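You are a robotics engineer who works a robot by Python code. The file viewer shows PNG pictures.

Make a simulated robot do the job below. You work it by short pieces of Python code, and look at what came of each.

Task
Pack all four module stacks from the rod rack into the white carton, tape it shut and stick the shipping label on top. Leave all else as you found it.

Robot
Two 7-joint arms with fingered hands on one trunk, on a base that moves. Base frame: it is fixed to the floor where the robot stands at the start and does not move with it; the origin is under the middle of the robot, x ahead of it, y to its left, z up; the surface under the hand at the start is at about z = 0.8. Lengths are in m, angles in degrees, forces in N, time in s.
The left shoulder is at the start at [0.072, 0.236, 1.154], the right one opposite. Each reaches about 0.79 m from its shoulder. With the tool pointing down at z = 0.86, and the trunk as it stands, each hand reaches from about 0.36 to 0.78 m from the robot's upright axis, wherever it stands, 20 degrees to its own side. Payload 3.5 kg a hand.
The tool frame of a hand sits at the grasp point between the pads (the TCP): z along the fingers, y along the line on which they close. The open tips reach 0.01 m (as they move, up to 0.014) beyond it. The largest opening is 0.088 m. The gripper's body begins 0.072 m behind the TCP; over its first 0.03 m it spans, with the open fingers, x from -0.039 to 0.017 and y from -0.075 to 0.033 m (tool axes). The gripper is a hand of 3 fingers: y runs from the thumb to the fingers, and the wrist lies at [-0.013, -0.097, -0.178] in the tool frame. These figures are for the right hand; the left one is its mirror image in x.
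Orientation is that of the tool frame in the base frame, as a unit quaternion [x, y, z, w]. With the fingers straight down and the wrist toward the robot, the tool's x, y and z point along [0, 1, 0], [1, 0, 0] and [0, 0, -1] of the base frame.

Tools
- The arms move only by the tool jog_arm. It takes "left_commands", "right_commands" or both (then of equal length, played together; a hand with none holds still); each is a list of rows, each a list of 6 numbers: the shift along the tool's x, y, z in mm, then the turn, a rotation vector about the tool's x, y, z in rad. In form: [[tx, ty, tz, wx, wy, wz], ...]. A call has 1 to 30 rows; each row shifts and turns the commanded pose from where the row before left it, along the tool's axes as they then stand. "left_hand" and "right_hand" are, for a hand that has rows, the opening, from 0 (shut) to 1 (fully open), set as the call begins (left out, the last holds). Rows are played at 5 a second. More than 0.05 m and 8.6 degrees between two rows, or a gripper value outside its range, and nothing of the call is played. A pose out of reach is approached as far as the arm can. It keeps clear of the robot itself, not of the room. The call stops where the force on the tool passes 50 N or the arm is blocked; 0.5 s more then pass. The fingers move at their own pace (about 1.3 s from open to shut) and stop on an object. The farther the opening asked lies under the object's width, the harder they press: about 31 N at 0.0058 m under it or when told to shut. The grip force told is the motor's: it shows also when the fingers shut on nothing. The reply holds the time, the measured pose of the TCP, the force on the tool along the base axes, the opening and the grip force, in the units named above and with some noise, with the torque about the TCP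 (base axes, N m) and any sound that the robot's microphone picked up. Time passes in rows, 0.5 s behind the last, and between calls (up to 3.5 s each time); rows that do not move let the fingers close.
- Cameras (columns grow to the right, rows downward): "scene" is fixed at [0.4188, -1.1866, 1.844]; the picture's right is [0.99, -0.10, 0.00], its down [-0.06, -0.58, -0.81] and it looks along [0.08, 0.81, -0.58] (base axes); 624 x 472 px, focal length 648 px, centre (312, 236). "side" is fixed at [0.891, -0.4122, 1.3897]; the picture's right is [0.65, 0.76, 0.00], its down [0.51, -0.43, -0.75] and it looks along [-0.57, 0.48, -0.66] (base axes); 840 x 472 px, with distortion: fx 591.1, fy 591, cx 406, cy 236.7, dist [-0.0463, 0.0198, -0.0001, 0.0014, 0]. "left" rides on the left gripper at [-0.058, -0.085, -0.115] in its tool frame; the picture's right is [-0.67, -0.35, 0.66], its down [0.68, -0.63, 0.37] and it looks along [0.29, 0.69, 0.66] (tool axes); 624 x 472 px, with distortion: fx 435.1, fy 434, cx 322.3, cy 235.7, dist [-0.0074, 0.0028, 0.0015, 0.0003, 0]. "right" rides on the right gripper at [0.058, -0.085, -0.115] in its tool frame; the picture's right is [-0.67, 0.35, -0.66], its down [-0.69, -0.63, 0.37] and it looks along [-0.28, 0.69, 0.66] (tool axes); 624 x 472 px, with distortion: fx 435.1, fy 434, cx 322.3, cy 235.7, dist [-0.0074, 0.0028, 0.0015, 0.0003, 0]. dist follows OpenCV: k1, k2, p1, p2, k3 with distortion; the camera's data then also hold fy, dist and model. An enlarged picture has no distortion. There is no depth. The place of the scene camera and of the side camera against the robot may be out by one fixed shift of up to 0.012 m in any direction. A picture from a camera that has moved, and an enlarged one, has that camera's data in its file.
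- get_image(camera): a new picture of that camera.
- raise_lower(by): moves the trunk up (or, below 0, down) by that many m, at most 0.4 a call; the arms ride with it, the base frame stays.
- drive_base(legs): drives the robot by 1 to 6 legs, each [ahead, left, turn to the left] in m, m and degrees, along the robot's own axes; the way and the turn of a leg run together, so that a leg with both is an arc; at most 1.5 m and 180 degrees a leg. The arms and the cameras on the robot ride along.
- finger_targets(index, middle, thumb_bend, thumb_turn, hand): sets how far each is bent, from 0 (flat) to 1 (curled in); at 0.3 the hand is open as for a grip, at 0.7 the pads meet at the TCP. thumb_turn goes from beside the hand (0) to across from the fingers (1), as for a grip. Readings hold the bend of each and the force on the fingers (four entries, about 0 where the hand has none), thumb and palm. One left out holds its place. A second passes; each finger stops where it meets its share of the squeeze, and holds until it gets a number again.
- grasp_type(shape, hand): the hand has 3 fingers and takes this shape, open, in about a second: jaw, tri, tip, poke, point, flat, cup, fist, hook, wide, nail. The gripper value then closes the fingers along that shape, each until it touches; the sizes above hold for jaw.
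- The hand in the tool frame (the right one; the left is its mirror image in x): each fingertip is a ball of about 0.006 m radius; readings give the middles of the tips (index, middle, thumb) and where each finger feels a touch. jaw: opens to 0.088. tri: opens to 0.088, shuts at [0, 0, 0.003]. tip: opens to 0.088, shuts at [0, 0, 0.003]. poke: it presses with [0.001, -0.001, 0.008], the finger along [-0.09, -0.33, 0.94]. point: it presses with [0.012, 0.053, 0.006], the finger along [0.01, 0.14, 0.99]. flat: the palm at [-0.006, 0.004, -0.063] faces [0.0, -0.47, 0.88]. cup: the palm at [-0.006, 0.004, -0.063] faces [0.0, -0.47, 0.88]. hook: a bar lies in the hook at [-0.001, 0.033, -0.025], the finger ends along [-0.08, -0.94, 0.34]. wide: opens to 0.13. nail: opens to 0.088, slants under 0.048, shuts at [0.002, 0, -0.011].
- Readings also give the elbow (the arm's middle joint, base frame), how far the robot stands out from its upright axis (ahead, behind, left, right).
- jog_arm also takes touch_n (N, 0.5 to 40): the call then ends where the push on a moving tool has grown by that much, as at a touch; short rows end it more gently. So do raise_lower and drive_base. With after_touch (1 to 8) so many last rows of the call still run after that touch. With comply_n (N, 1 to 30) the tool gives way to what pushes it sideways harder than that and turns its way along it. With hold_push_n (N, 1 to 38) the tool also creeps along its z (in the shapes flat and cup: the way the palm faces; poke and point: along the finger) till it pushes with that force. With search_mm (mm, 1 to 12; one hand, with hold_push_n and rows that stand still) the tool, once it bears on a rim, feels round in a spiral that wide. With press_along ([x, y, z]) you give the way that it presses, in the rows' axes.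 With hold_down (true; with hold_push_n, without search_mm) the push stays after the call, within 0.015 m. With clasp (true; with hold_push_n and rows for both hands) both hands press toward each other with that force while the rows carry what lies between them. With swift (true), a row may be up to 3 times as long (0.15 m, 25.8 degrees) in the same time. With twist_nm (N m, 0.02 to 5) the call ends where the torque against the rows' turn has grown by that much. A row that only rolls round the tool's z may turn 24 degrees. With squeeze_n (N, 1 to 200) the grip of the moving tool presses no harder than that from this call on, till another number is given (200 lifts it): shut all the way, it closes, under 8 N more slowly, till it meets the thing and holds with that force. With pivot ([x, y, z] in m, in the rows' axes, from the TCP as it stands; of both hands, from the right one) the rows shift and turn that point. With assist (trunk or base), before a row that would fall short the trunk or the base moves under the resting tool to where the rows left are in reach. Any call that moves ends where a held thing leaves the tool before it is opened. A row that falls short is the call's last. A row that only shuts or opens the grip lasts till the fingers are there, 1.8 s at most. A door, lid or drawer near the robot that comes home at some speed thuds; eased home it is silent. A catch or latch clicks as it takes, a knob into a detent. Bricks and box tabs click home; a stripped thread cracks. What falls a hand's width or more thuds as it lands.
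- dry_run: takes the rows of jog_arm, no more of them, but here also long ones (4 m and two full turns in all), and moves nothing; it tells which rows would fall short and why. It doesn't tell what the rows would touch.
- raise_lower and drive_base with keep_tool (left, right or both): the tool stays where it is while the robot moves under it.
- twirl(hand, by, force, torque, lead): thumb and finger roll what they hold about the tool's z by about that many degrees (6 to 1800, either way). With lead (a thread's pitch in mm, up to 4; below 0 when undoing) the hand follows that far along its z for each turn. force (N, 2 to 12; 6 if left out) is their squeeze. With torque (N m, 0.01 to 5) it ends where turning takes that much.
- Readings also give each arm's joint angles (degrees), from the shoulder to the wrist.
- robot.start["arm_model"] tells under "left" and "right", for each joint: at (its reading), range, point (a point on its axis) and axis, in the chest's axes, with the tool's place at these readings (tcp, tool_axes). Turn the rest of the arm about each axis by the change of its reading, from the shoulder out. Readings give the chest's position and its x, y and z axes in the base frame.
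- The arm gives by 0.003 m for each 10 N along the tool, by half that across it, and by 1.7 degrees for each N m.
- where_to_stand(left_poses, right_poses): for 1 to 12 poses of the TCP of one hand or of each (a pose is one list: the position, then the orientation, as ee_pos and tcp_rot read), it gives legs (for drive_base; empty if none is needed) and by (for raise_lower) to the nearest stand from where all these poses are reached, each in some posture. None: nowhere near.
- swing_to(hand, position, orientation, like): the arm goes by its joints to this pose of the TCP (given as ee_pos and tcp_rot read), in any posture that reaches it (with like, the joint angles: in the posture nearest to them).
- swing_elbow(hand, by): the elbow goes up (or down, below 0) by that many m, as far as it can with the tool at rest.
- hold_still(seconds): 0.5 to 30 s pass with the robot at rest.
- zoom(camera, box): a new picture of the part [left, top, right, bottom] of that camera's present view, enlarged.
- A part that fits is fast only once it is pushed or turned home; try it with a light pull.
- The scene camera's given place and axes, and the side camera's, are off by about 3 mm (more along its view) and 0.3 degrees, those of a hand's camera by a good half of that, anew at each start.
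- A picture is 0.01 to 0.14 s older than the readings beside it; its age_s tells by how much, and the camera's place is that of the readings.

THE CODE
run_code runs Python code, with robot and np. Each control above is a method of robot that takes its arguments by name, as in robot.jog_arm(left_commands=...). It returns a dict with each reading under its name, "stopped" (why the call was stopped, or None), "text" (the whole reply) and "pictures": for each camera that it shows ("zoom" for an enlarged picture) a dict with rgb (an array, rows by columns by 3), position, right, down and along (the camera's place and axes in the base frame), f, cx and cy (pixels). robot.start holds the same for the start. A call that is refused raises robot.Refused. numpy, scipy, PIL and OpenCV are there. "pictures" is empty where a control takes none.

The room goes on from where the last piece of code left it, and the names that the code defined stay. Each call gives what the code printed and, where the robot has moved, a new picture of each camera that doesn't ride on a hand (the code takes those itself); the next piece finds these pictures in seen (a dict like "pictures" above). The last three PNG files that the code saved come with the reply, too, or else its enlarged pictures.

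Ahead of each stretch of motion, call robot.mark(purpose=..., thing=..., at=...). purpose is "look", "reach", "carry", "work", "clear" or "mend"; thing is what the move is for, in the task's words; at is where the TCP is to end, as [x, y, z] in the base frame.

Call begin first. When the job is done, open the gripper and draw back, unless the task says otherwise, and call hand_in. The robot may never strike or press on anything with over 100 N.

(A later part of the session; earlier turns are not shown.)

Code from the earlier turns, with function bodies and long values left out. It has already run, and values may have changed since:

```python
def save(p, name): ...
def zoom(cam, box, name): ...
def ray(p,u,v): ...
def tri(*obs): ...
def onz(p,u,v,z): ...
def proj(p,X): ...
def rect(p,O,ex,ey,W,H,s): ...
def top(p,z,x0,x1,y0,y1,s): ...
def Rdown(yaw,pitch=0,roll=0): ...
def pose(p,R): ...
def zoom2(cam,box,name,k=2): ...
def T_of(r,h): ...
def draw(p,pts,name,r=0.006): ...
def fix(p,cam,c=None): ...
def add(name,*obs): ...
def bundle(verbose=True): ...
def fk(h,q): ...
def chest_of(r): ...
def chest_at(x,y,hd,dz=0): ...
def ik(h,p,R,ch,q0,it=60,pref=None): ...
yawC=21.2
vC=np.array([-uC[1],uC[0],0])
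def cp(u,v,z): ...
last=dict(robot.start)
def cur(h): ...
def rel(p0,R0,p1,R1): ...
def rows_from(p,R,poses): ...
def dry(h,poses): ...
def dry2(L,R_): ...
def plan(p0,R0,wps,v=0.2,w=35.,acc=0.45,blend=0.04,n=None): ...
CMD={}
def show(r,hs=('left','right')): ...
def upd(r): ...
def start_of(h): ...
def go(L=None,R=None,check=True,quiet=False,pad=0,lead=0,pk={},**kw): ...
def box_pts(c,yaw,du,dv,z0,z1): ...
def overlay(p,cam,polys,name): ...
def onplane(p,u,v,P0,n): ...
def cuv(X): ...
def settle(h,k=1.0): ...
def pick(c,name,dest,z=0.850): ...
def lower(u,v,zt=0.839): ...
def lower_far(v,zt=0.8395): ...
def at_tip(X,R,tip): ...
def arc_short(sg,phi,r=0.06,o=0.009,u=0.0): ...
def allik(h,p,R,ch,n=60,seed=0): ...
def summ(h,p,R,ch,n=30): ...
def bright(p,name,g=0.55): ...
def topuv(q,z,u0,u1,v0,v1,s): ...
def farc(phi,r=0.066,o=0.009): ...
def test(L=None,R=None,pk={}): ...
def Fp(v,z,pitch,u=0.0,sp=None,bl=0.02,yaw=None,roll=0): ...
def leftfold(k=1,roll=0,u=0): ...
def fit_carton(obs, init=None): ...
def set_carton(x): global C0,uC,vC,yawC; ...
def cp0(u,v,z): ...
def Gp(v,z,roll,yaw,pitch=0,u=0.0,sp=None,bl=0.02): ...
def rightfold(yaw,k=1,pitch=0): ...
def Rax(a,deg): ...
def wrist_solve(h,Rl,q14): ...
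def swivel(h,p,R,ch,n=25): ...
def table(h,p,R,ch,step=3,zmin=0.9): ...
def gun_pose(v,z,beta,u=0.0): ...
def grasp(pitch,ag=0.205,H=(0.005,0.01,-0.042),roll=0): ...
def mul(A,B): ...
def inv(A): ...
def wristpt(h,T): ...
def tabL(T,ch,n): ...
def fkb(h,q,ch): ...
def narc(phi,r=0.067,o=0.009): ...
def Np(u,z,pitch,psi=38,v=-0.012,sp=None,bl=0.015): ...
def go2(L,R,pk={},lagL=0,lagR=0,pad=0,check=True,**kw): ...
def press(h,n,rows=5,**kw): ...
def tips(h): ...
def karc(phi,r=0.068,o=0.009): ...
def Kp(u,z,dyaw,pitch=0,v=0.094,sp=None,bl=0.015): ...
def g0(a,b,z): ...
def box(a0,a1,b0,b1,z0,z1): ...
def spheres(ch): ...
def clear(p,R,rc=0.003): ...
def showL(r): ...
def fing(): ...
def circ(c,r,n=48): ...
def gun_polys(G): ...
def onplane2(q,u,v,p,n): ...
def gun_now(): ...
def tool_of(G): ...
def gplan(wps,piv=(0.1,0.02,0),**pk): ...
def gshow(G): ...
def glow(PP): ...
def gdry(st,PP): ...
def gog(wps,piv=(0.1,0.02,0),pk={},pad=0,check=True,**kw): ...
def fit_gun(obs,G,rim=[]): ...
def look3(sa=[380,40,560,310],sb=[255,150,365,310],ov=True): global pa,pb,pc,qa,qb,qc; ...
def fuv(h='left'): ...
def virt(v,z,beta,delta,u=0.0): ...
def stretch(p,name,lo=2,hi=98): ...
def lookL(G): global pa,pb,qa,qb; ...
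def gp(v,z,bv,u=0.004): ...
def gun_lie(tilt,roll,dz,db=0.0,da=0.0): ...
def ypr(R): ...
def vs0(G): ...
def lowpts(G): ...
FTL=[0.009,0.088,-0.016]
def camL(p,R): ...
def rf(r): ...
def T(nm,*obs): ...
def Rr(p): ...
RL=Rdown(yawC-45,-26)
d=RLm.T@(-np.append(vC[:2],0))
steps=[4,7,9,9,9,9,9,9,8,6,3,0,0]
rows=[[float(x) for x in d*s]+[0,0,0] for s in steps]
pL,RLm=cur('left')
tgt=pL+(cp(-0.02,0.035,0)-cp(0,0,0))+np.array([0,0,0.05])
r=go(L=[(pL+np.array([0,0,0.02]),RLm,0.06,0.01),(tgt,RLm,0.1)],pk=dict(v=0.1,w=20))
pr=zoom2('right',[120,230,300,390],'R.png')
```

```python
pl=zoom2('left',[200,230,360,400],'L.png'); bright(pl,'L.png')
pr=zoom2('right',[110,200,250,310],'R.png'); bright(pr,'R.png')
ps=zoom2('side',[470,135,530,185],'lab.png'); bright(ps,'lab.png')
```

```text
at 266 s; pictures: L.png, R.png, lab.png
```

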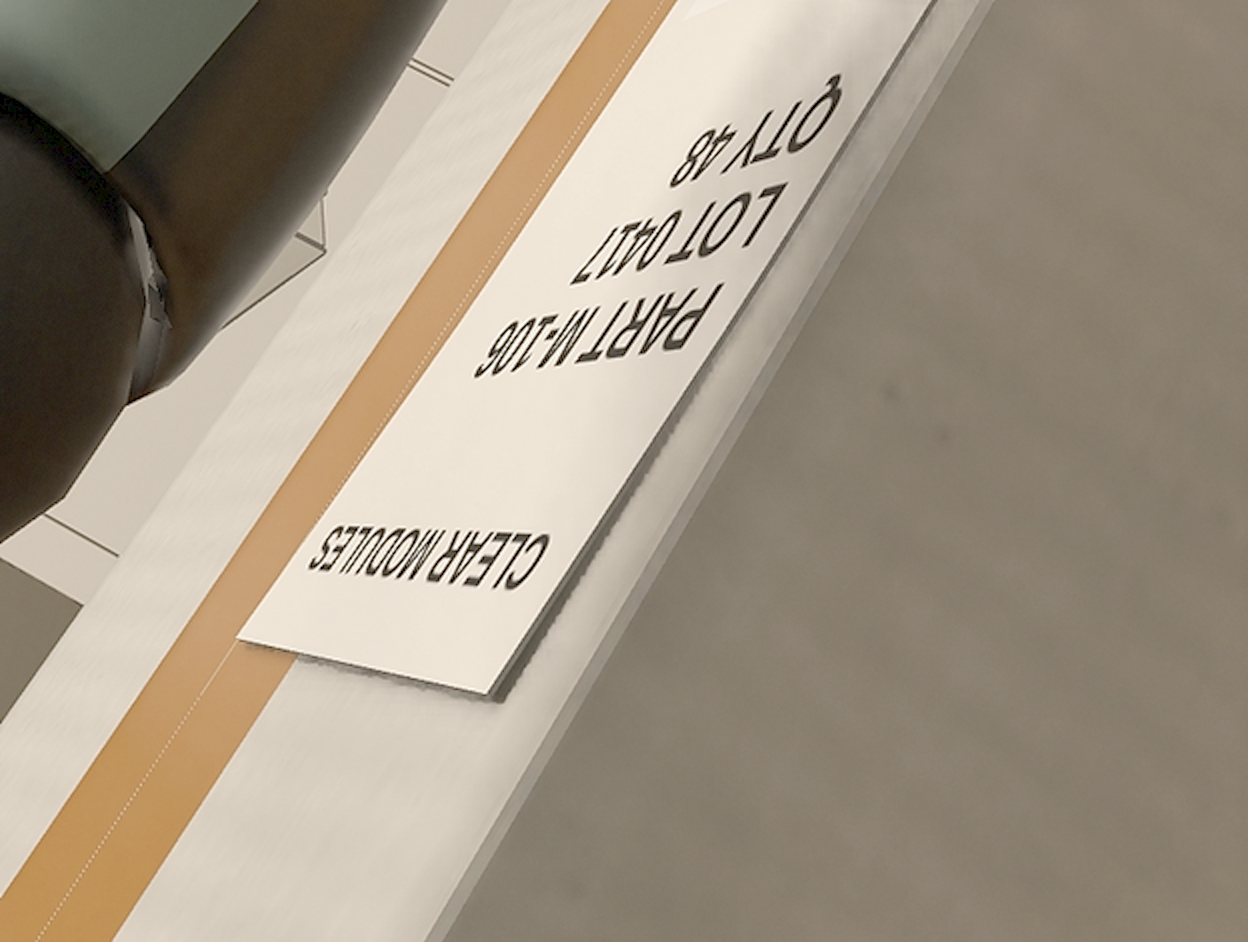

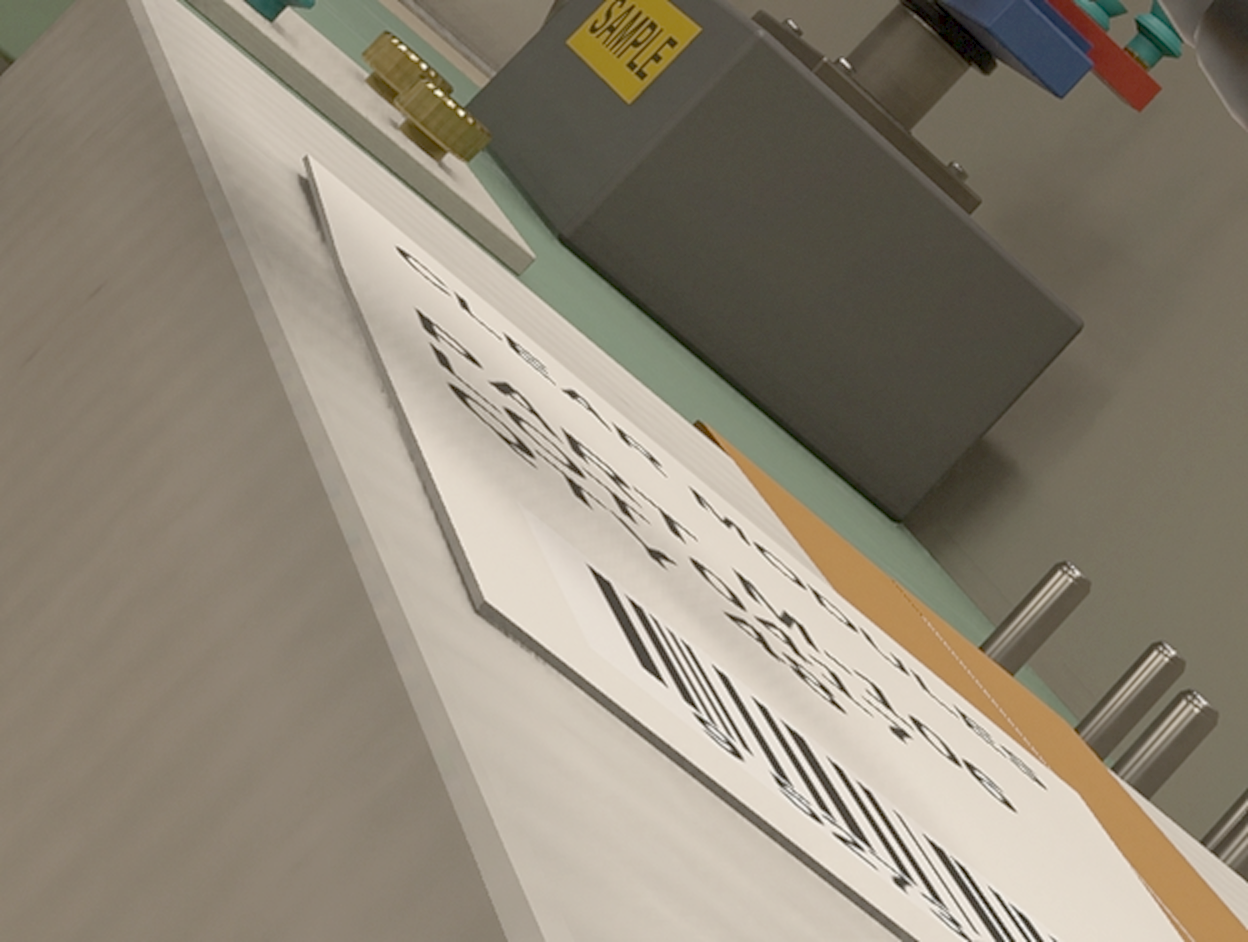

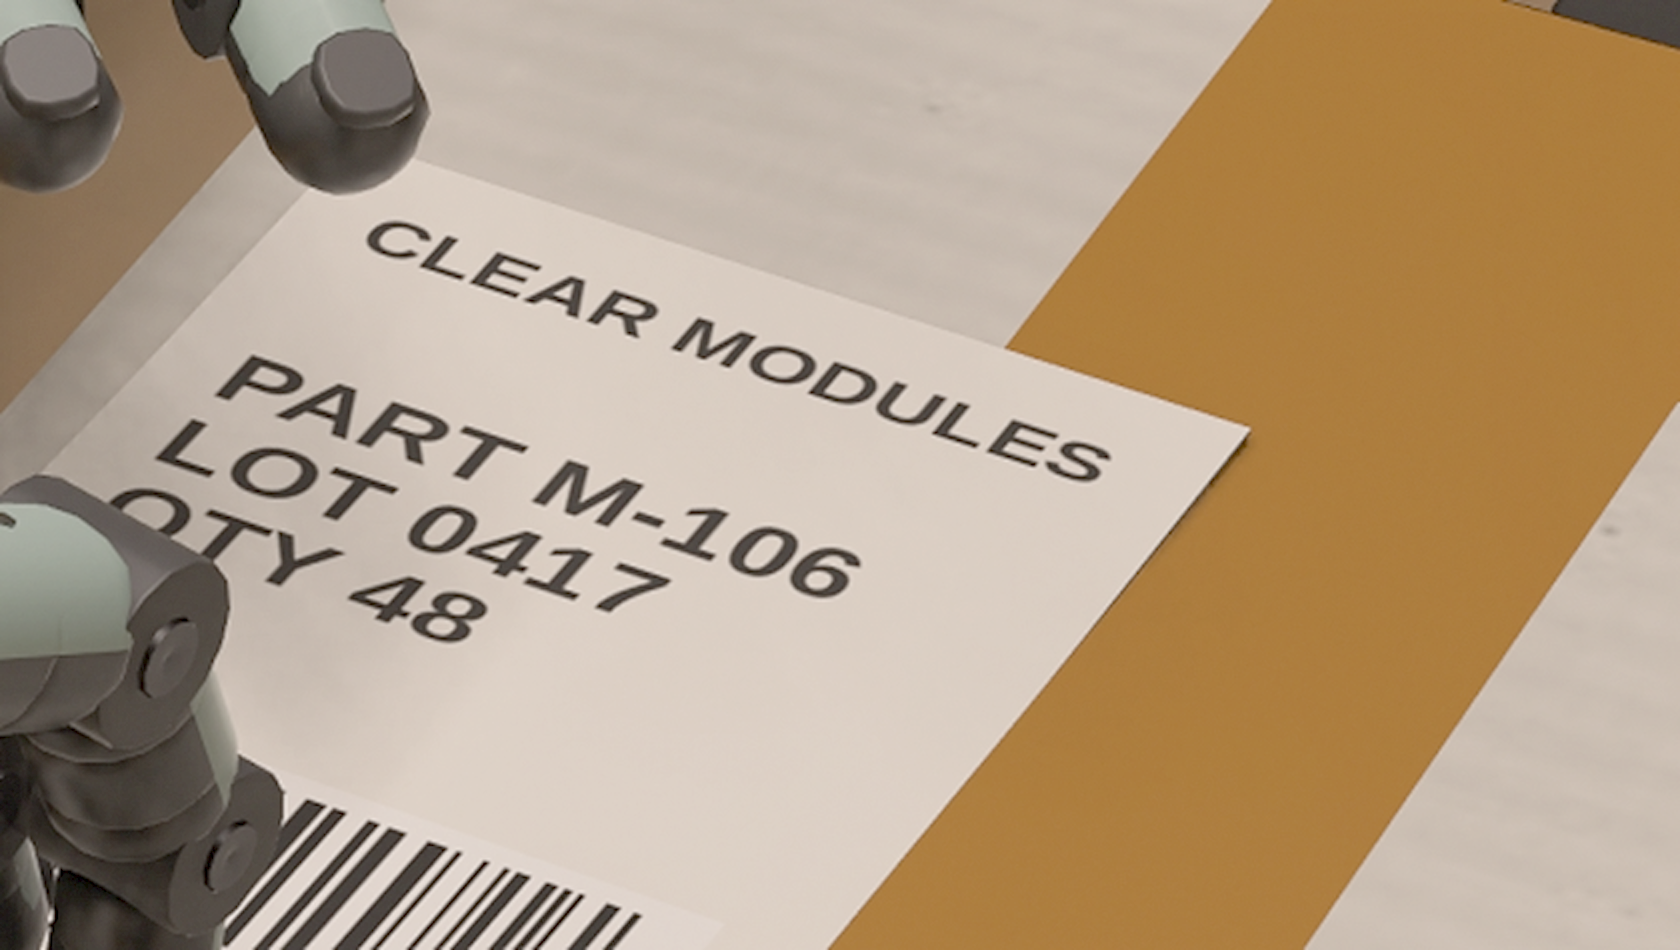

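```python
settle('left')
a=at_tip(cp(-0.036,0.016,0.9135),RL,FTL)
e=at_tip(cp(-0.036,0.054,0.908),RL,FTL)
robot.mark(purpose='work',thing='shipping label',at=[float(x) for x in e[0]])
r=go(L=[(a[0],a[1],0.07)],pk=dict(v=0.07,w=20),quiet=True)
print(tips('left'),last['left_force'])
pL,RLm=cur('left')
d=RLm.T@np.append(vC[:2],0)
need=(0.0545-tips('left')[1][1])*1000
steps=np.array([0,0,0,1,3,5,6,6,6,5,4,2,0,0,0],float); steps*=need/steps.sum()
rows=[[float(x) for x in d*s]+[0,0,0] for s in steps]
r=robot.jog_arm(left_commands=rows,hold_push_n=11,press_along=[float(x) for x in RLm.T@np.array([0,0,-1.0])]); upd(r); CMD.pop('left',None); show(r)
print(r.get('heard'),tips('left'),last['left_finger forces'],last['left_mean force'],last['right_force'])
pr=zoom2('right',[110,200,250,310],'R.png'); bright(pr,'R.png')
ps=zoom2('side',[470,135,530,185],'lab.png'); bright(ps,'lab.png')
```

```text
[[-0.0546  0.0084  0.9089]
 [-0.0339  0.0153  0.9101]
 [-0.098   0.0184  0.9155]] [-0.6, 0.0, 0.8]
t 271.2 stopped: None
left [0.3579, 0.1835, 0.8528] [0.826, 0.517, 0.122, 0.19] F [0.5, -5.3, 14.5] M [-0.15, -0.78, -0.32] w 0.0001 g 0.1 q [26.0, 53.2, -50.1, 132.5, 12.0, -62.0, 76.6] el [0.0963, 0.5322, 0.9664]
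right [0.468, 0.0246, 0.923] [-0.059, 0.892, 0.447, -0.039] F [1.0, 3.1, 9.6] M [0.0, -0.04, 0.02] w 0.0138 g 0.1 q [64.5, 37.6, -62.9, 54.8, -35.9, 83.6, 50.4] el [0.2538, -0.2769, 1.0366]
  | ["left joints allow a turn about the tool's z of: [210.0, -80.0]"]
None [[-0.0576  0.0444  0.9086]
 [-0.0383  0.0509  0.9087]
 [-0.1014  0.0557  0.9098]] [7.4, 7.6, 0.0, 0.0, 0.0, 0.0] [1.55, -5.08, 12.51] [1.0, 3.1, 9.6]
at 271 s; pictures: scene, side, R.png, lab.png
```

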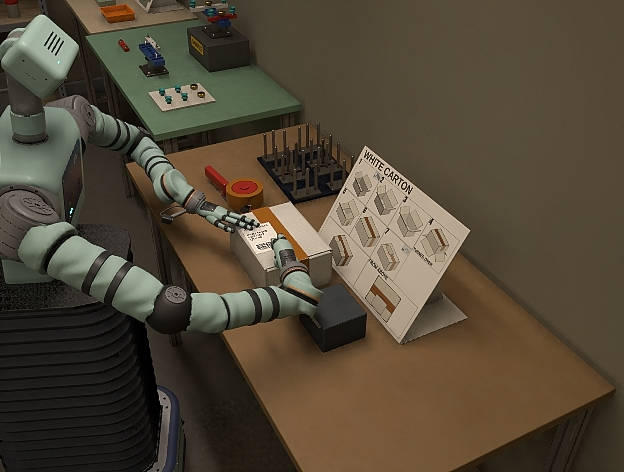

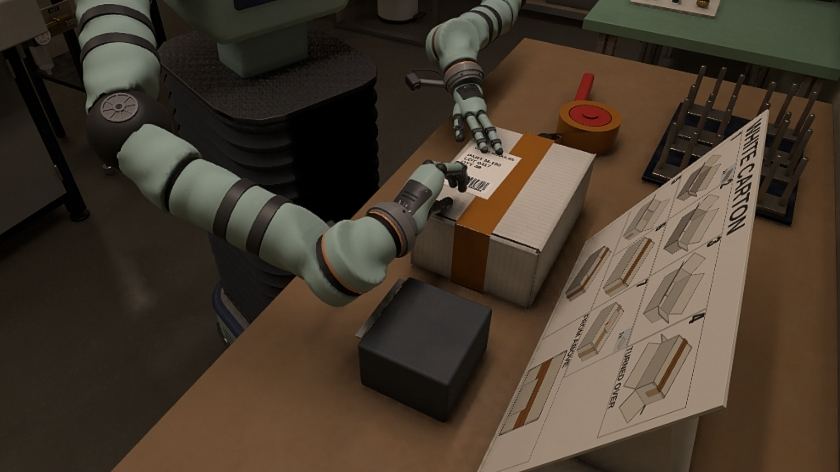

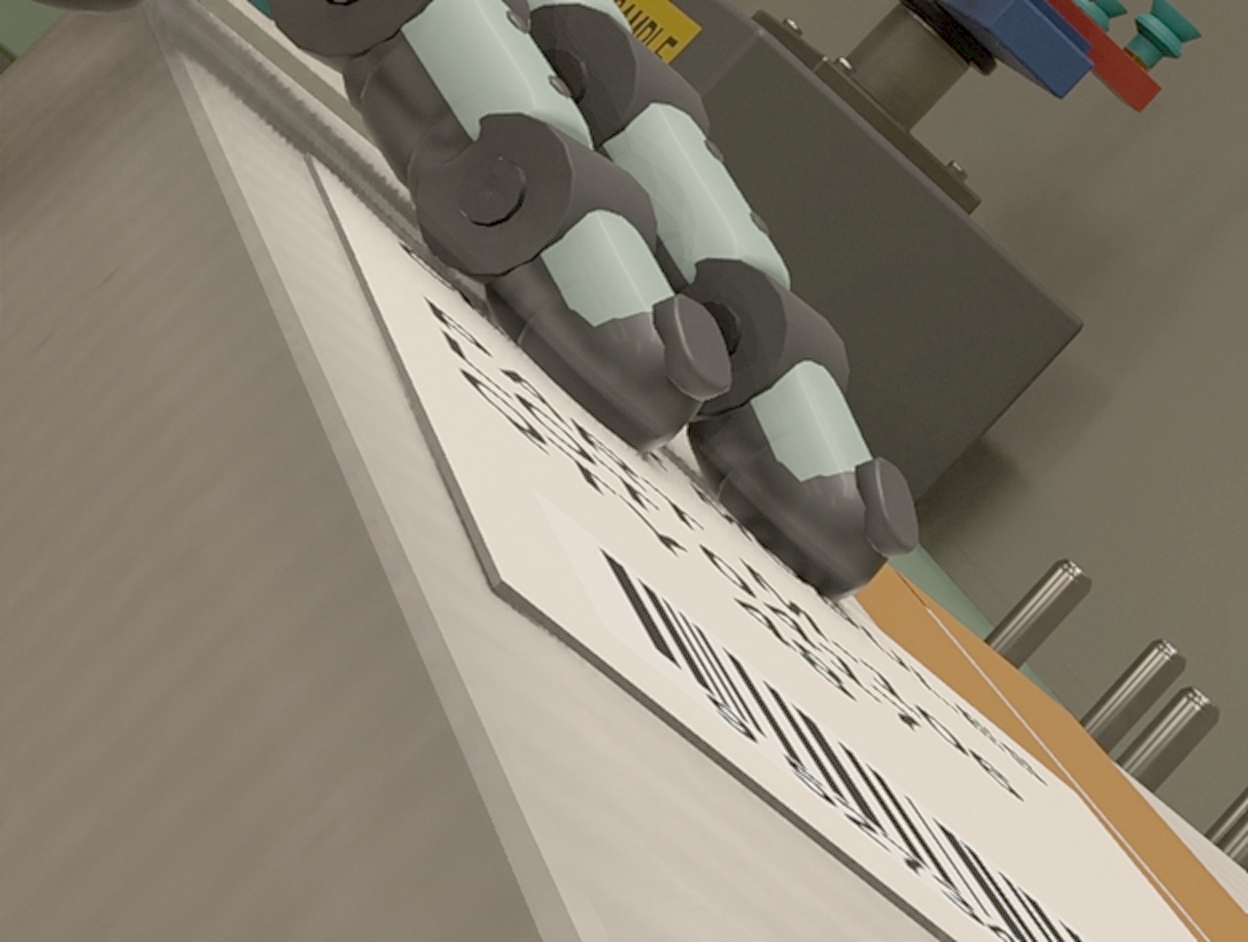

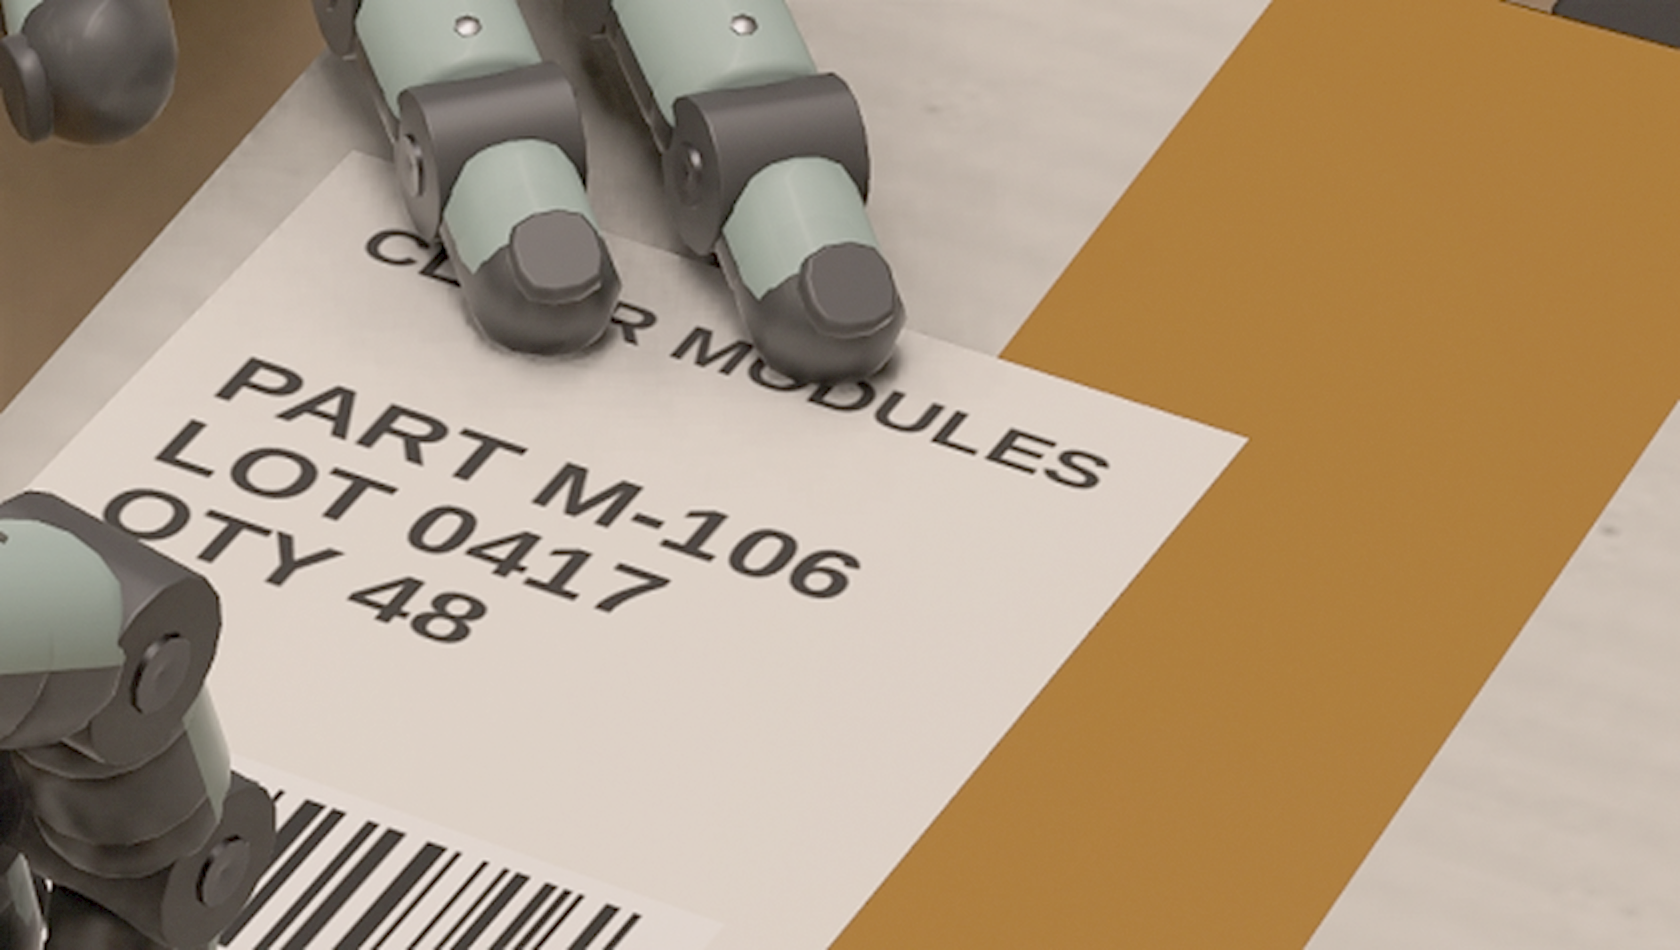

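```python
CMD.pop('left',None); CMD.pop('right',None)
pL,RLm=cur('left'); p0,R0=cur('right')
endL=(cp(-0.135,0.275,0.965),Rdown(yawC-35,-12))
endR=(cp(-0.15,-0.24,1.0),Rdown(yawC+35,-48))
pk=dict(v=0.18,w=30)
print(test(L=[(pL+np.array([0,0,0.035]),RLm,0.1,0.01),(endL[0],endL[1],0.18)],pk=pk))
print(test(R=[(p0+np.array([0,0,0.035]),R0,0.1,0.01),(endR[0],endR[1],0.18)],pk=pk))
robot.mark(purpose='clear',thing='white carton',at=[float(x) for x in endR[0]])
up=np.array([0,0,0.03])
r=go2([(pL+up+0.008*np.append(vC[:2],0),RLm,0.08)],[(p0+up-0.008*np.append(vC[:2],0),R0,0.08)],pk=dict(v=0.08,w=20))
print(last.get('heard'))
pr=zoom2('right',[90,250,330,440],'R.png'); bright(pr,'R.png')
ps=zoom2('side',[440,135,530,205],'lab.png'); bright(ps,'lab.png')
pl=zoom2('left',[250,0,520,240],'L.png'); bright(pl,'L.png')
```

```text
(10, ['left hand would fall short: row 5, 6, 7, 8, 9, 10 (row 5: joint 4 at its end (1 is at the shoulder); short by 0.008 m and 1.0 degrees; the last pose is in reach with the trunk moved by 0.1 m; with assist the robot looks for a place from which the rows are in reach)'])
(11, ['every row is in reach'])
t 272.3 stopped: None
left [0.3566, 0.1938, 0.875] [0.825, 0.524, 0.114, 0.178] F [-0.4, -0.4, -0.1] M [-0.03, 0.02, 0.04] w 0.0804 g 0.1 q [27.7, 56.2, -47.4, 136.8, 20.1, -67.0, 77.1] el [0.1018, 0.538, 0.9791]
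right [0.472, 0.0164, 0.9483] [-0.057, 0.892, 0.446, -0.039] F [-0.5, -0.1, 0.3] M [0.0, 0.03, -0.02] w 0.0136 g 0.1 q [65.7, 41.0, -62.1, 59.0, -35.1, 82.1, 53.9] el [0.2563, -0.2911, 1.0496]
  | ["left joints allow a turn about the tool's z of: [220.0, -80.0]", "right joints allow a turn about the tool's z of: [130.0, -40.0]"]
None
at 272 s; pictures: scene, side, R.png, lab.png, L.png
```

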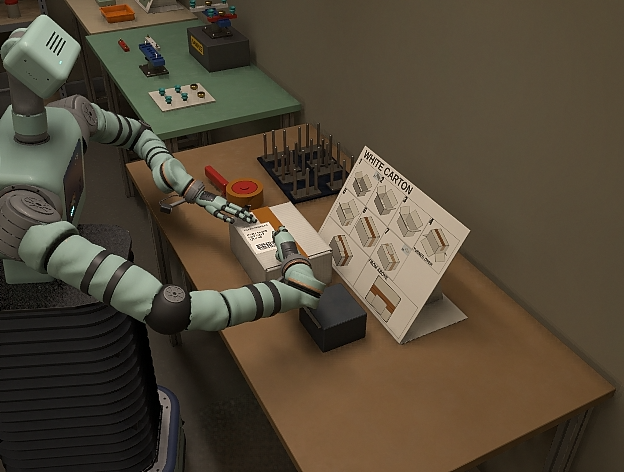

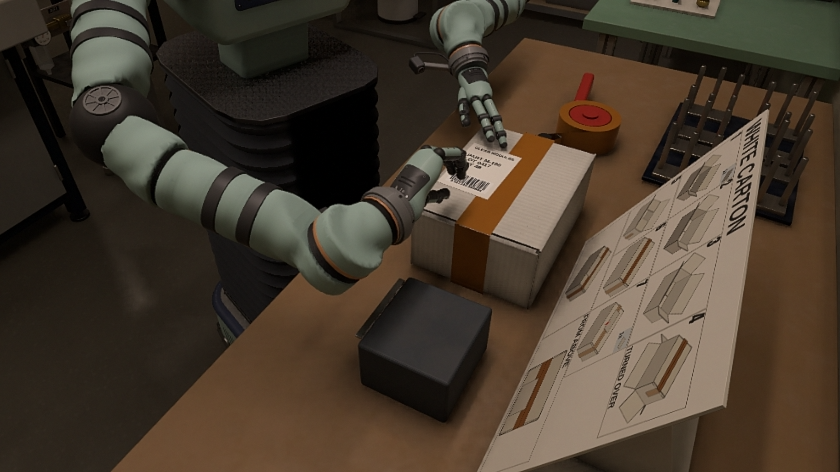

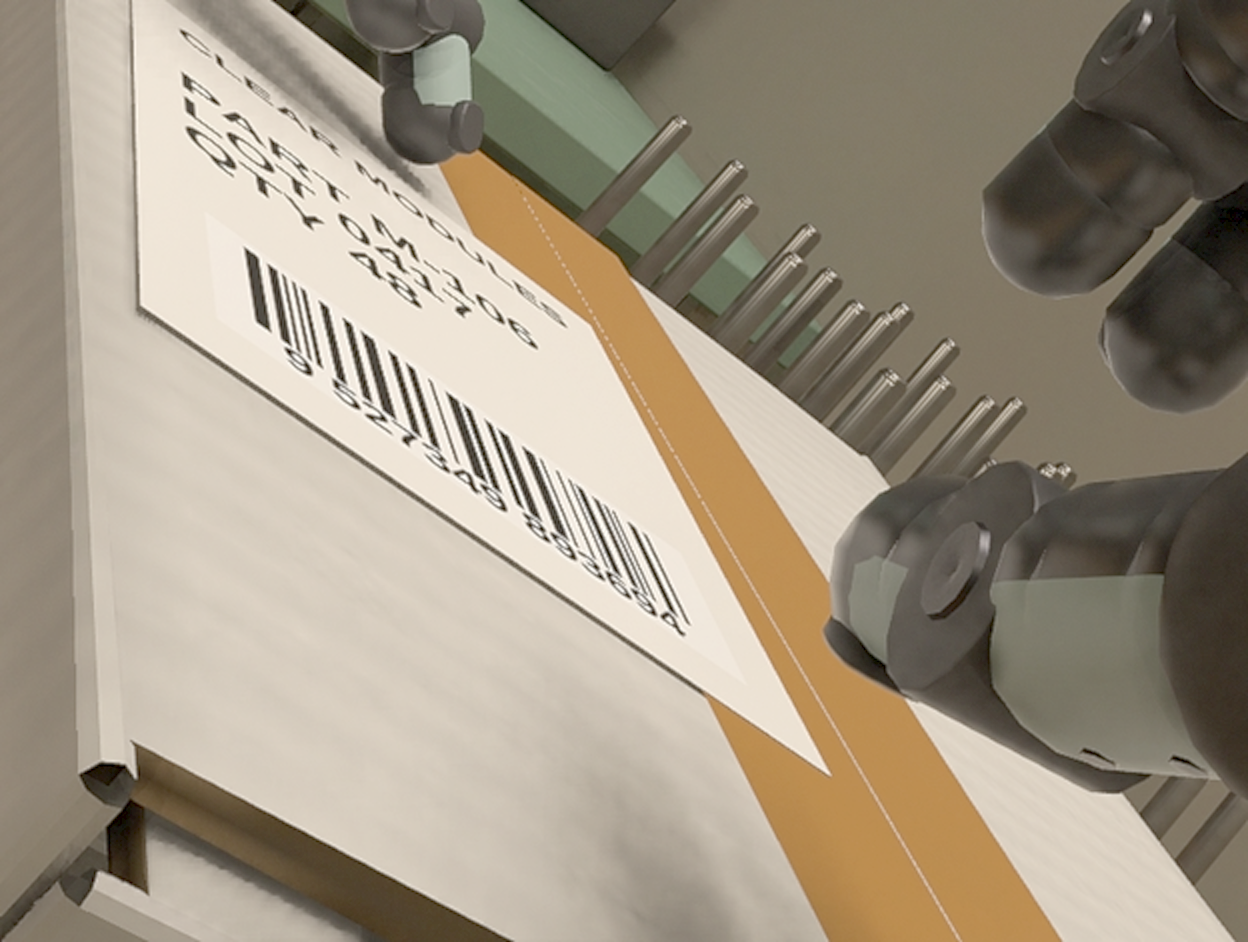

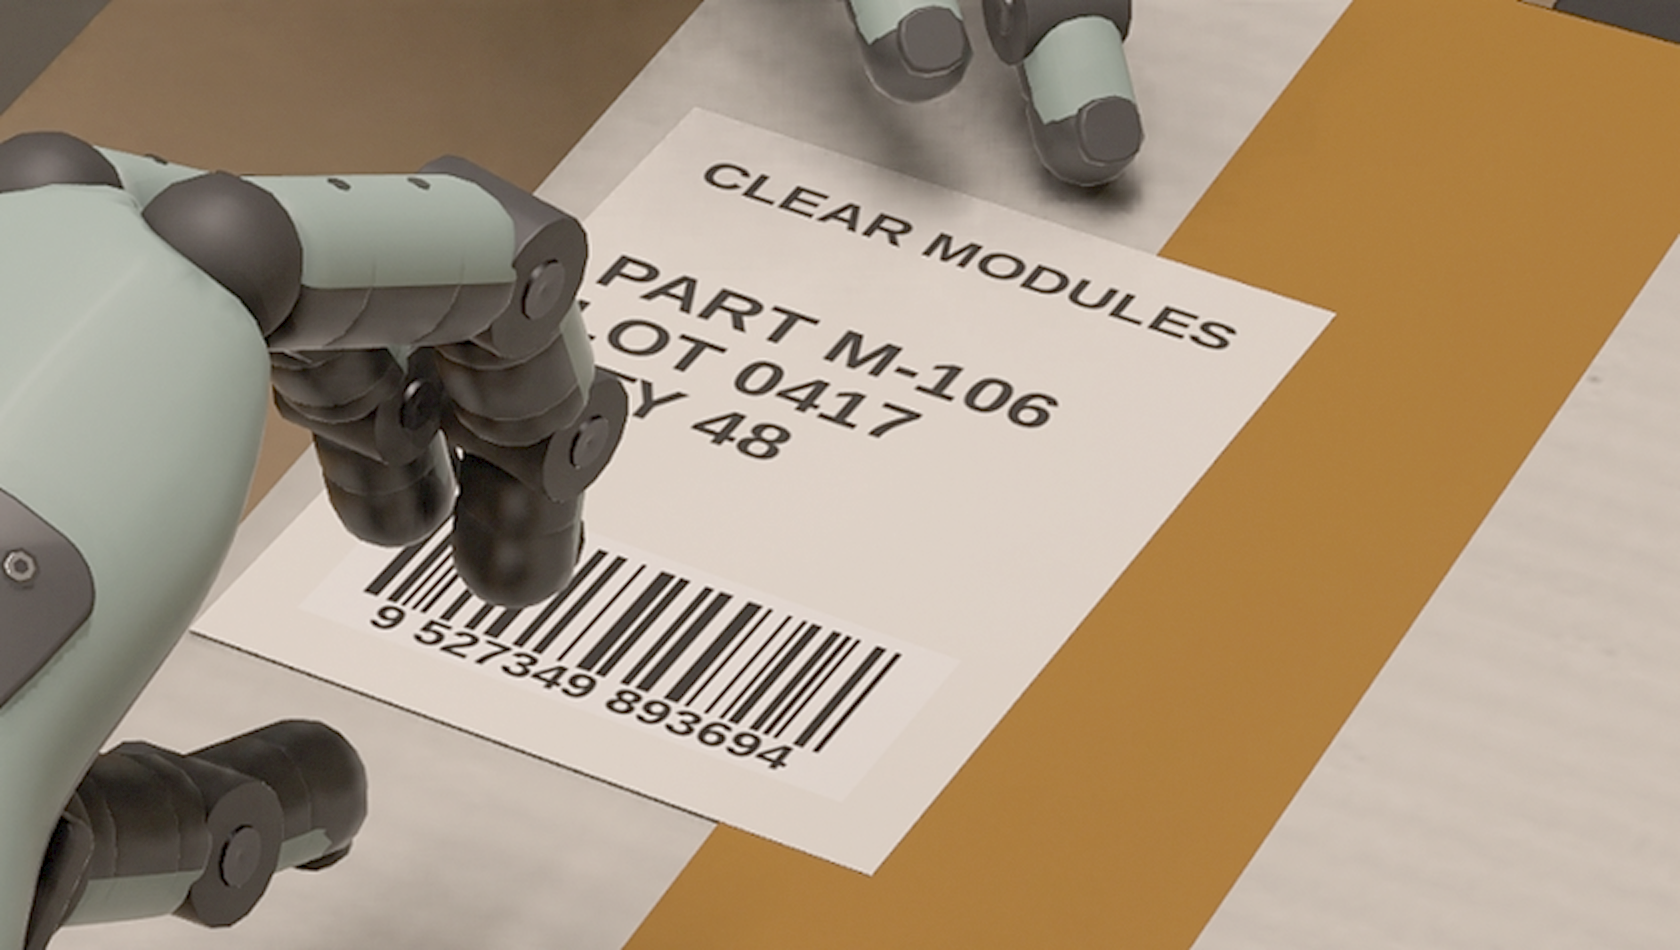

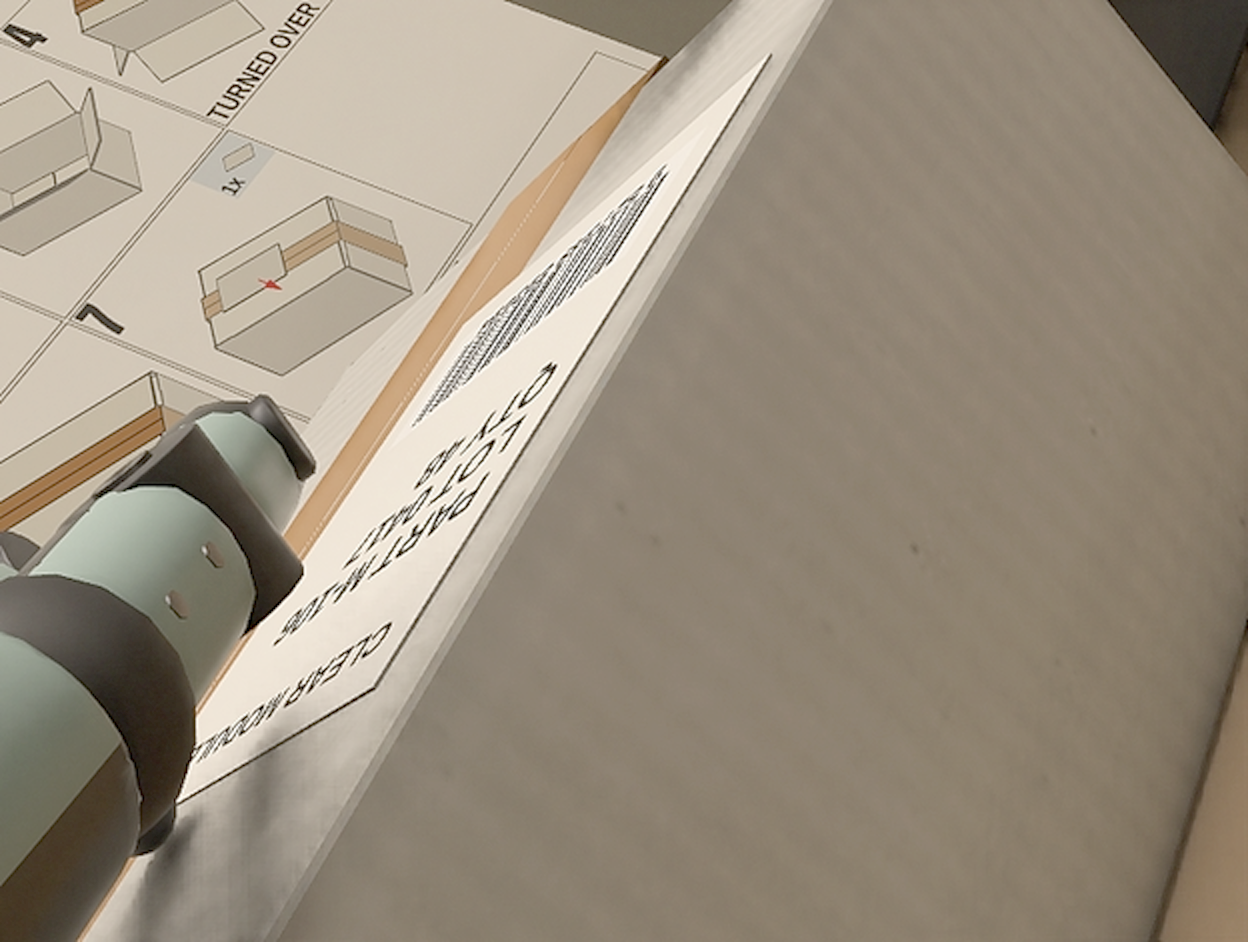

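```python
print(tips('left'),last['left_bend'],last['left_finger forces'])
settle('left'); settle('right')
pL,RLm=cur('left'); p0,R0=cur('right'); print(cuv(pL),ypr(RLm))
for endL in [(cp(-0.08,0.25,0.955),Rdown(yawC-45,-15)),(cp(-0.06,0.27,0.97),Rdown(yawC-40,-12)),(cp(-0.09,0.27,0.96),Rdown(yawC-50,-8))]:
    W=[(pL+np.array([0,0,0.025])+0.01*np.append(vC[:2],0),RLm,0.12,0.015),(endL[0],endL[1],0.16)]
    print(cuv(endL[0]),test(L=W,pk=pk), cuv(endL[0]+endL[1]@np.array(FTL)))
```

```text
[[-0.0547  0.0563  0.9229]
 [-0.0362  0.0652  0.9141]
 [-0.0972  0.0647  0.9313]] [0.04, 0.08, 0.73, 0.06] [0.0, 0.0, 0.1, 0.0, 0.0, 0.0]
[-0.0925  0.1078  0.875 ] [-25.2 -24.4   0.1]
[-0.08   0.25   0.955] (8, ['every row is in reach']) [-0.0165  0.1992  0.9932]
[-0.06  0.27  0.97] (8, ['every row is in reach']) [0.0092 0.2237 1.0039]
[-0.09  0.27  0.96] (8, ['every row is in reach']) [-0.0285  0.2107  0.9881]
at 272 s; pictures: scene, side
```

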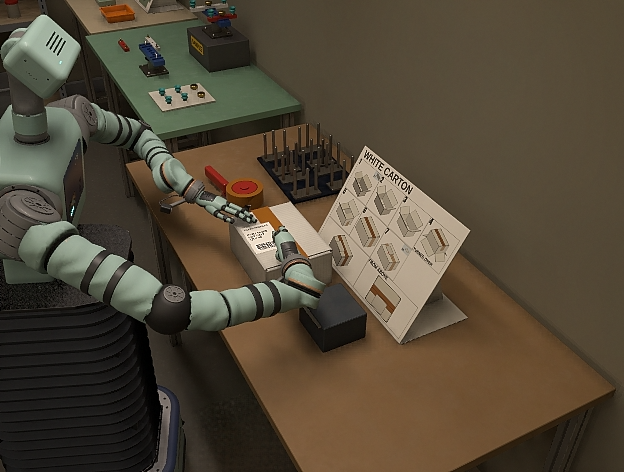

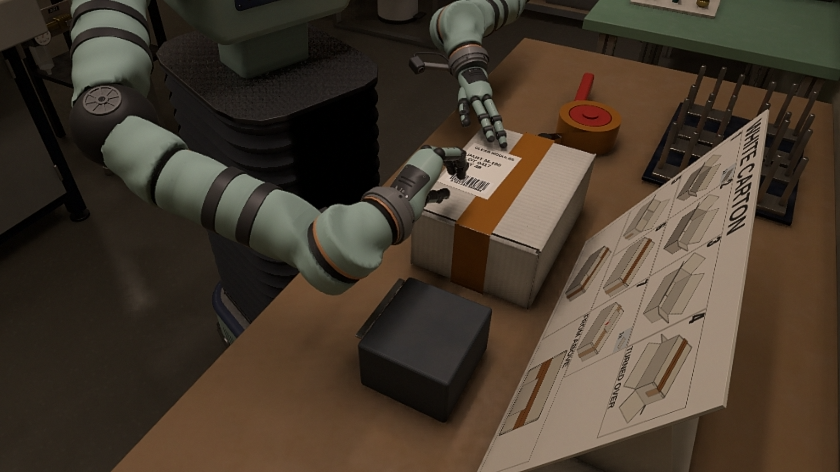

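```python
endL=(cp(-0.09,0.27,0.96),Rdown(yawC-50,-8))
WL=[(pL+np.array([0,0,0.025])+0.01*np.append(vC[:2],0),RLm,0.12,0.015),(endL[0],endL[1],0.16)]
WR=[(p0+np.array([0,0,0.025])-0.015*np.append(vC[:2],0),R0,0.12,0.015),(endR[0],endR[1],0.18)]
robot.mark(purpose='clear',thing='white carton',at=[float(x) for x in endR[0]])
r=go2(WL,WR,pk=pk,left_hand=1.0,right_hand=1.0)
print(last.get('heard'),tips('left'),tips('right'))
ps=zoom2('side',[330,20,840,420],'fin_side.png')
pc=zoom2('scene',[170,110,480,370],'fin_scene.png')
pl=zoom2('left',[0,0,624,472],'L.png')
```

```text
t 275.6 stopped: None
left [0.3018, 0.3468, 0.9634] [0.861, 0.505, 0.027, 0.048] F [-0.7, 0.1, -1.0] M [0.0, -0.01, -0.04] w 0.0 g 0.1 q [-1.5, 78.2, 9.9, 141.7, 86.6, -68.8, 41.6] el [-0.0047, 0.6077, 1.0891]
right [0.4215, -0.1506, 0.9996] [0.274, 0.872, 0.388, 0.12] F [0.1, -0.6, -0.2] M [-0.01, 0.02, -0.02] w 0.0805 g 0.1 q [27.6, 82.3, -33.0, 112.6, -4.0, 24.1, 67.5] el [0.0717, -0.4572, 1.107]
  | ["left joints allow a turn about the tool's z of: [260.0, 0.0]", "right joints allow a turn about the tool's z of: [120.0, -260.0]"]
None [[-0.0476  0.2055  0.9927]
 [-0.0283  0.2102  0.9895]
 [-0.0882  0.2155  1.0085]] [[-0.1248 -0.2139  1.0344]
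 [-0.1162 -0.2244  1.0346]
 [-0.1771 -0.2565  0.9617]]
at 277 s; pictures: scene, side, fin_side.png, fin_scene.png, L.png
```

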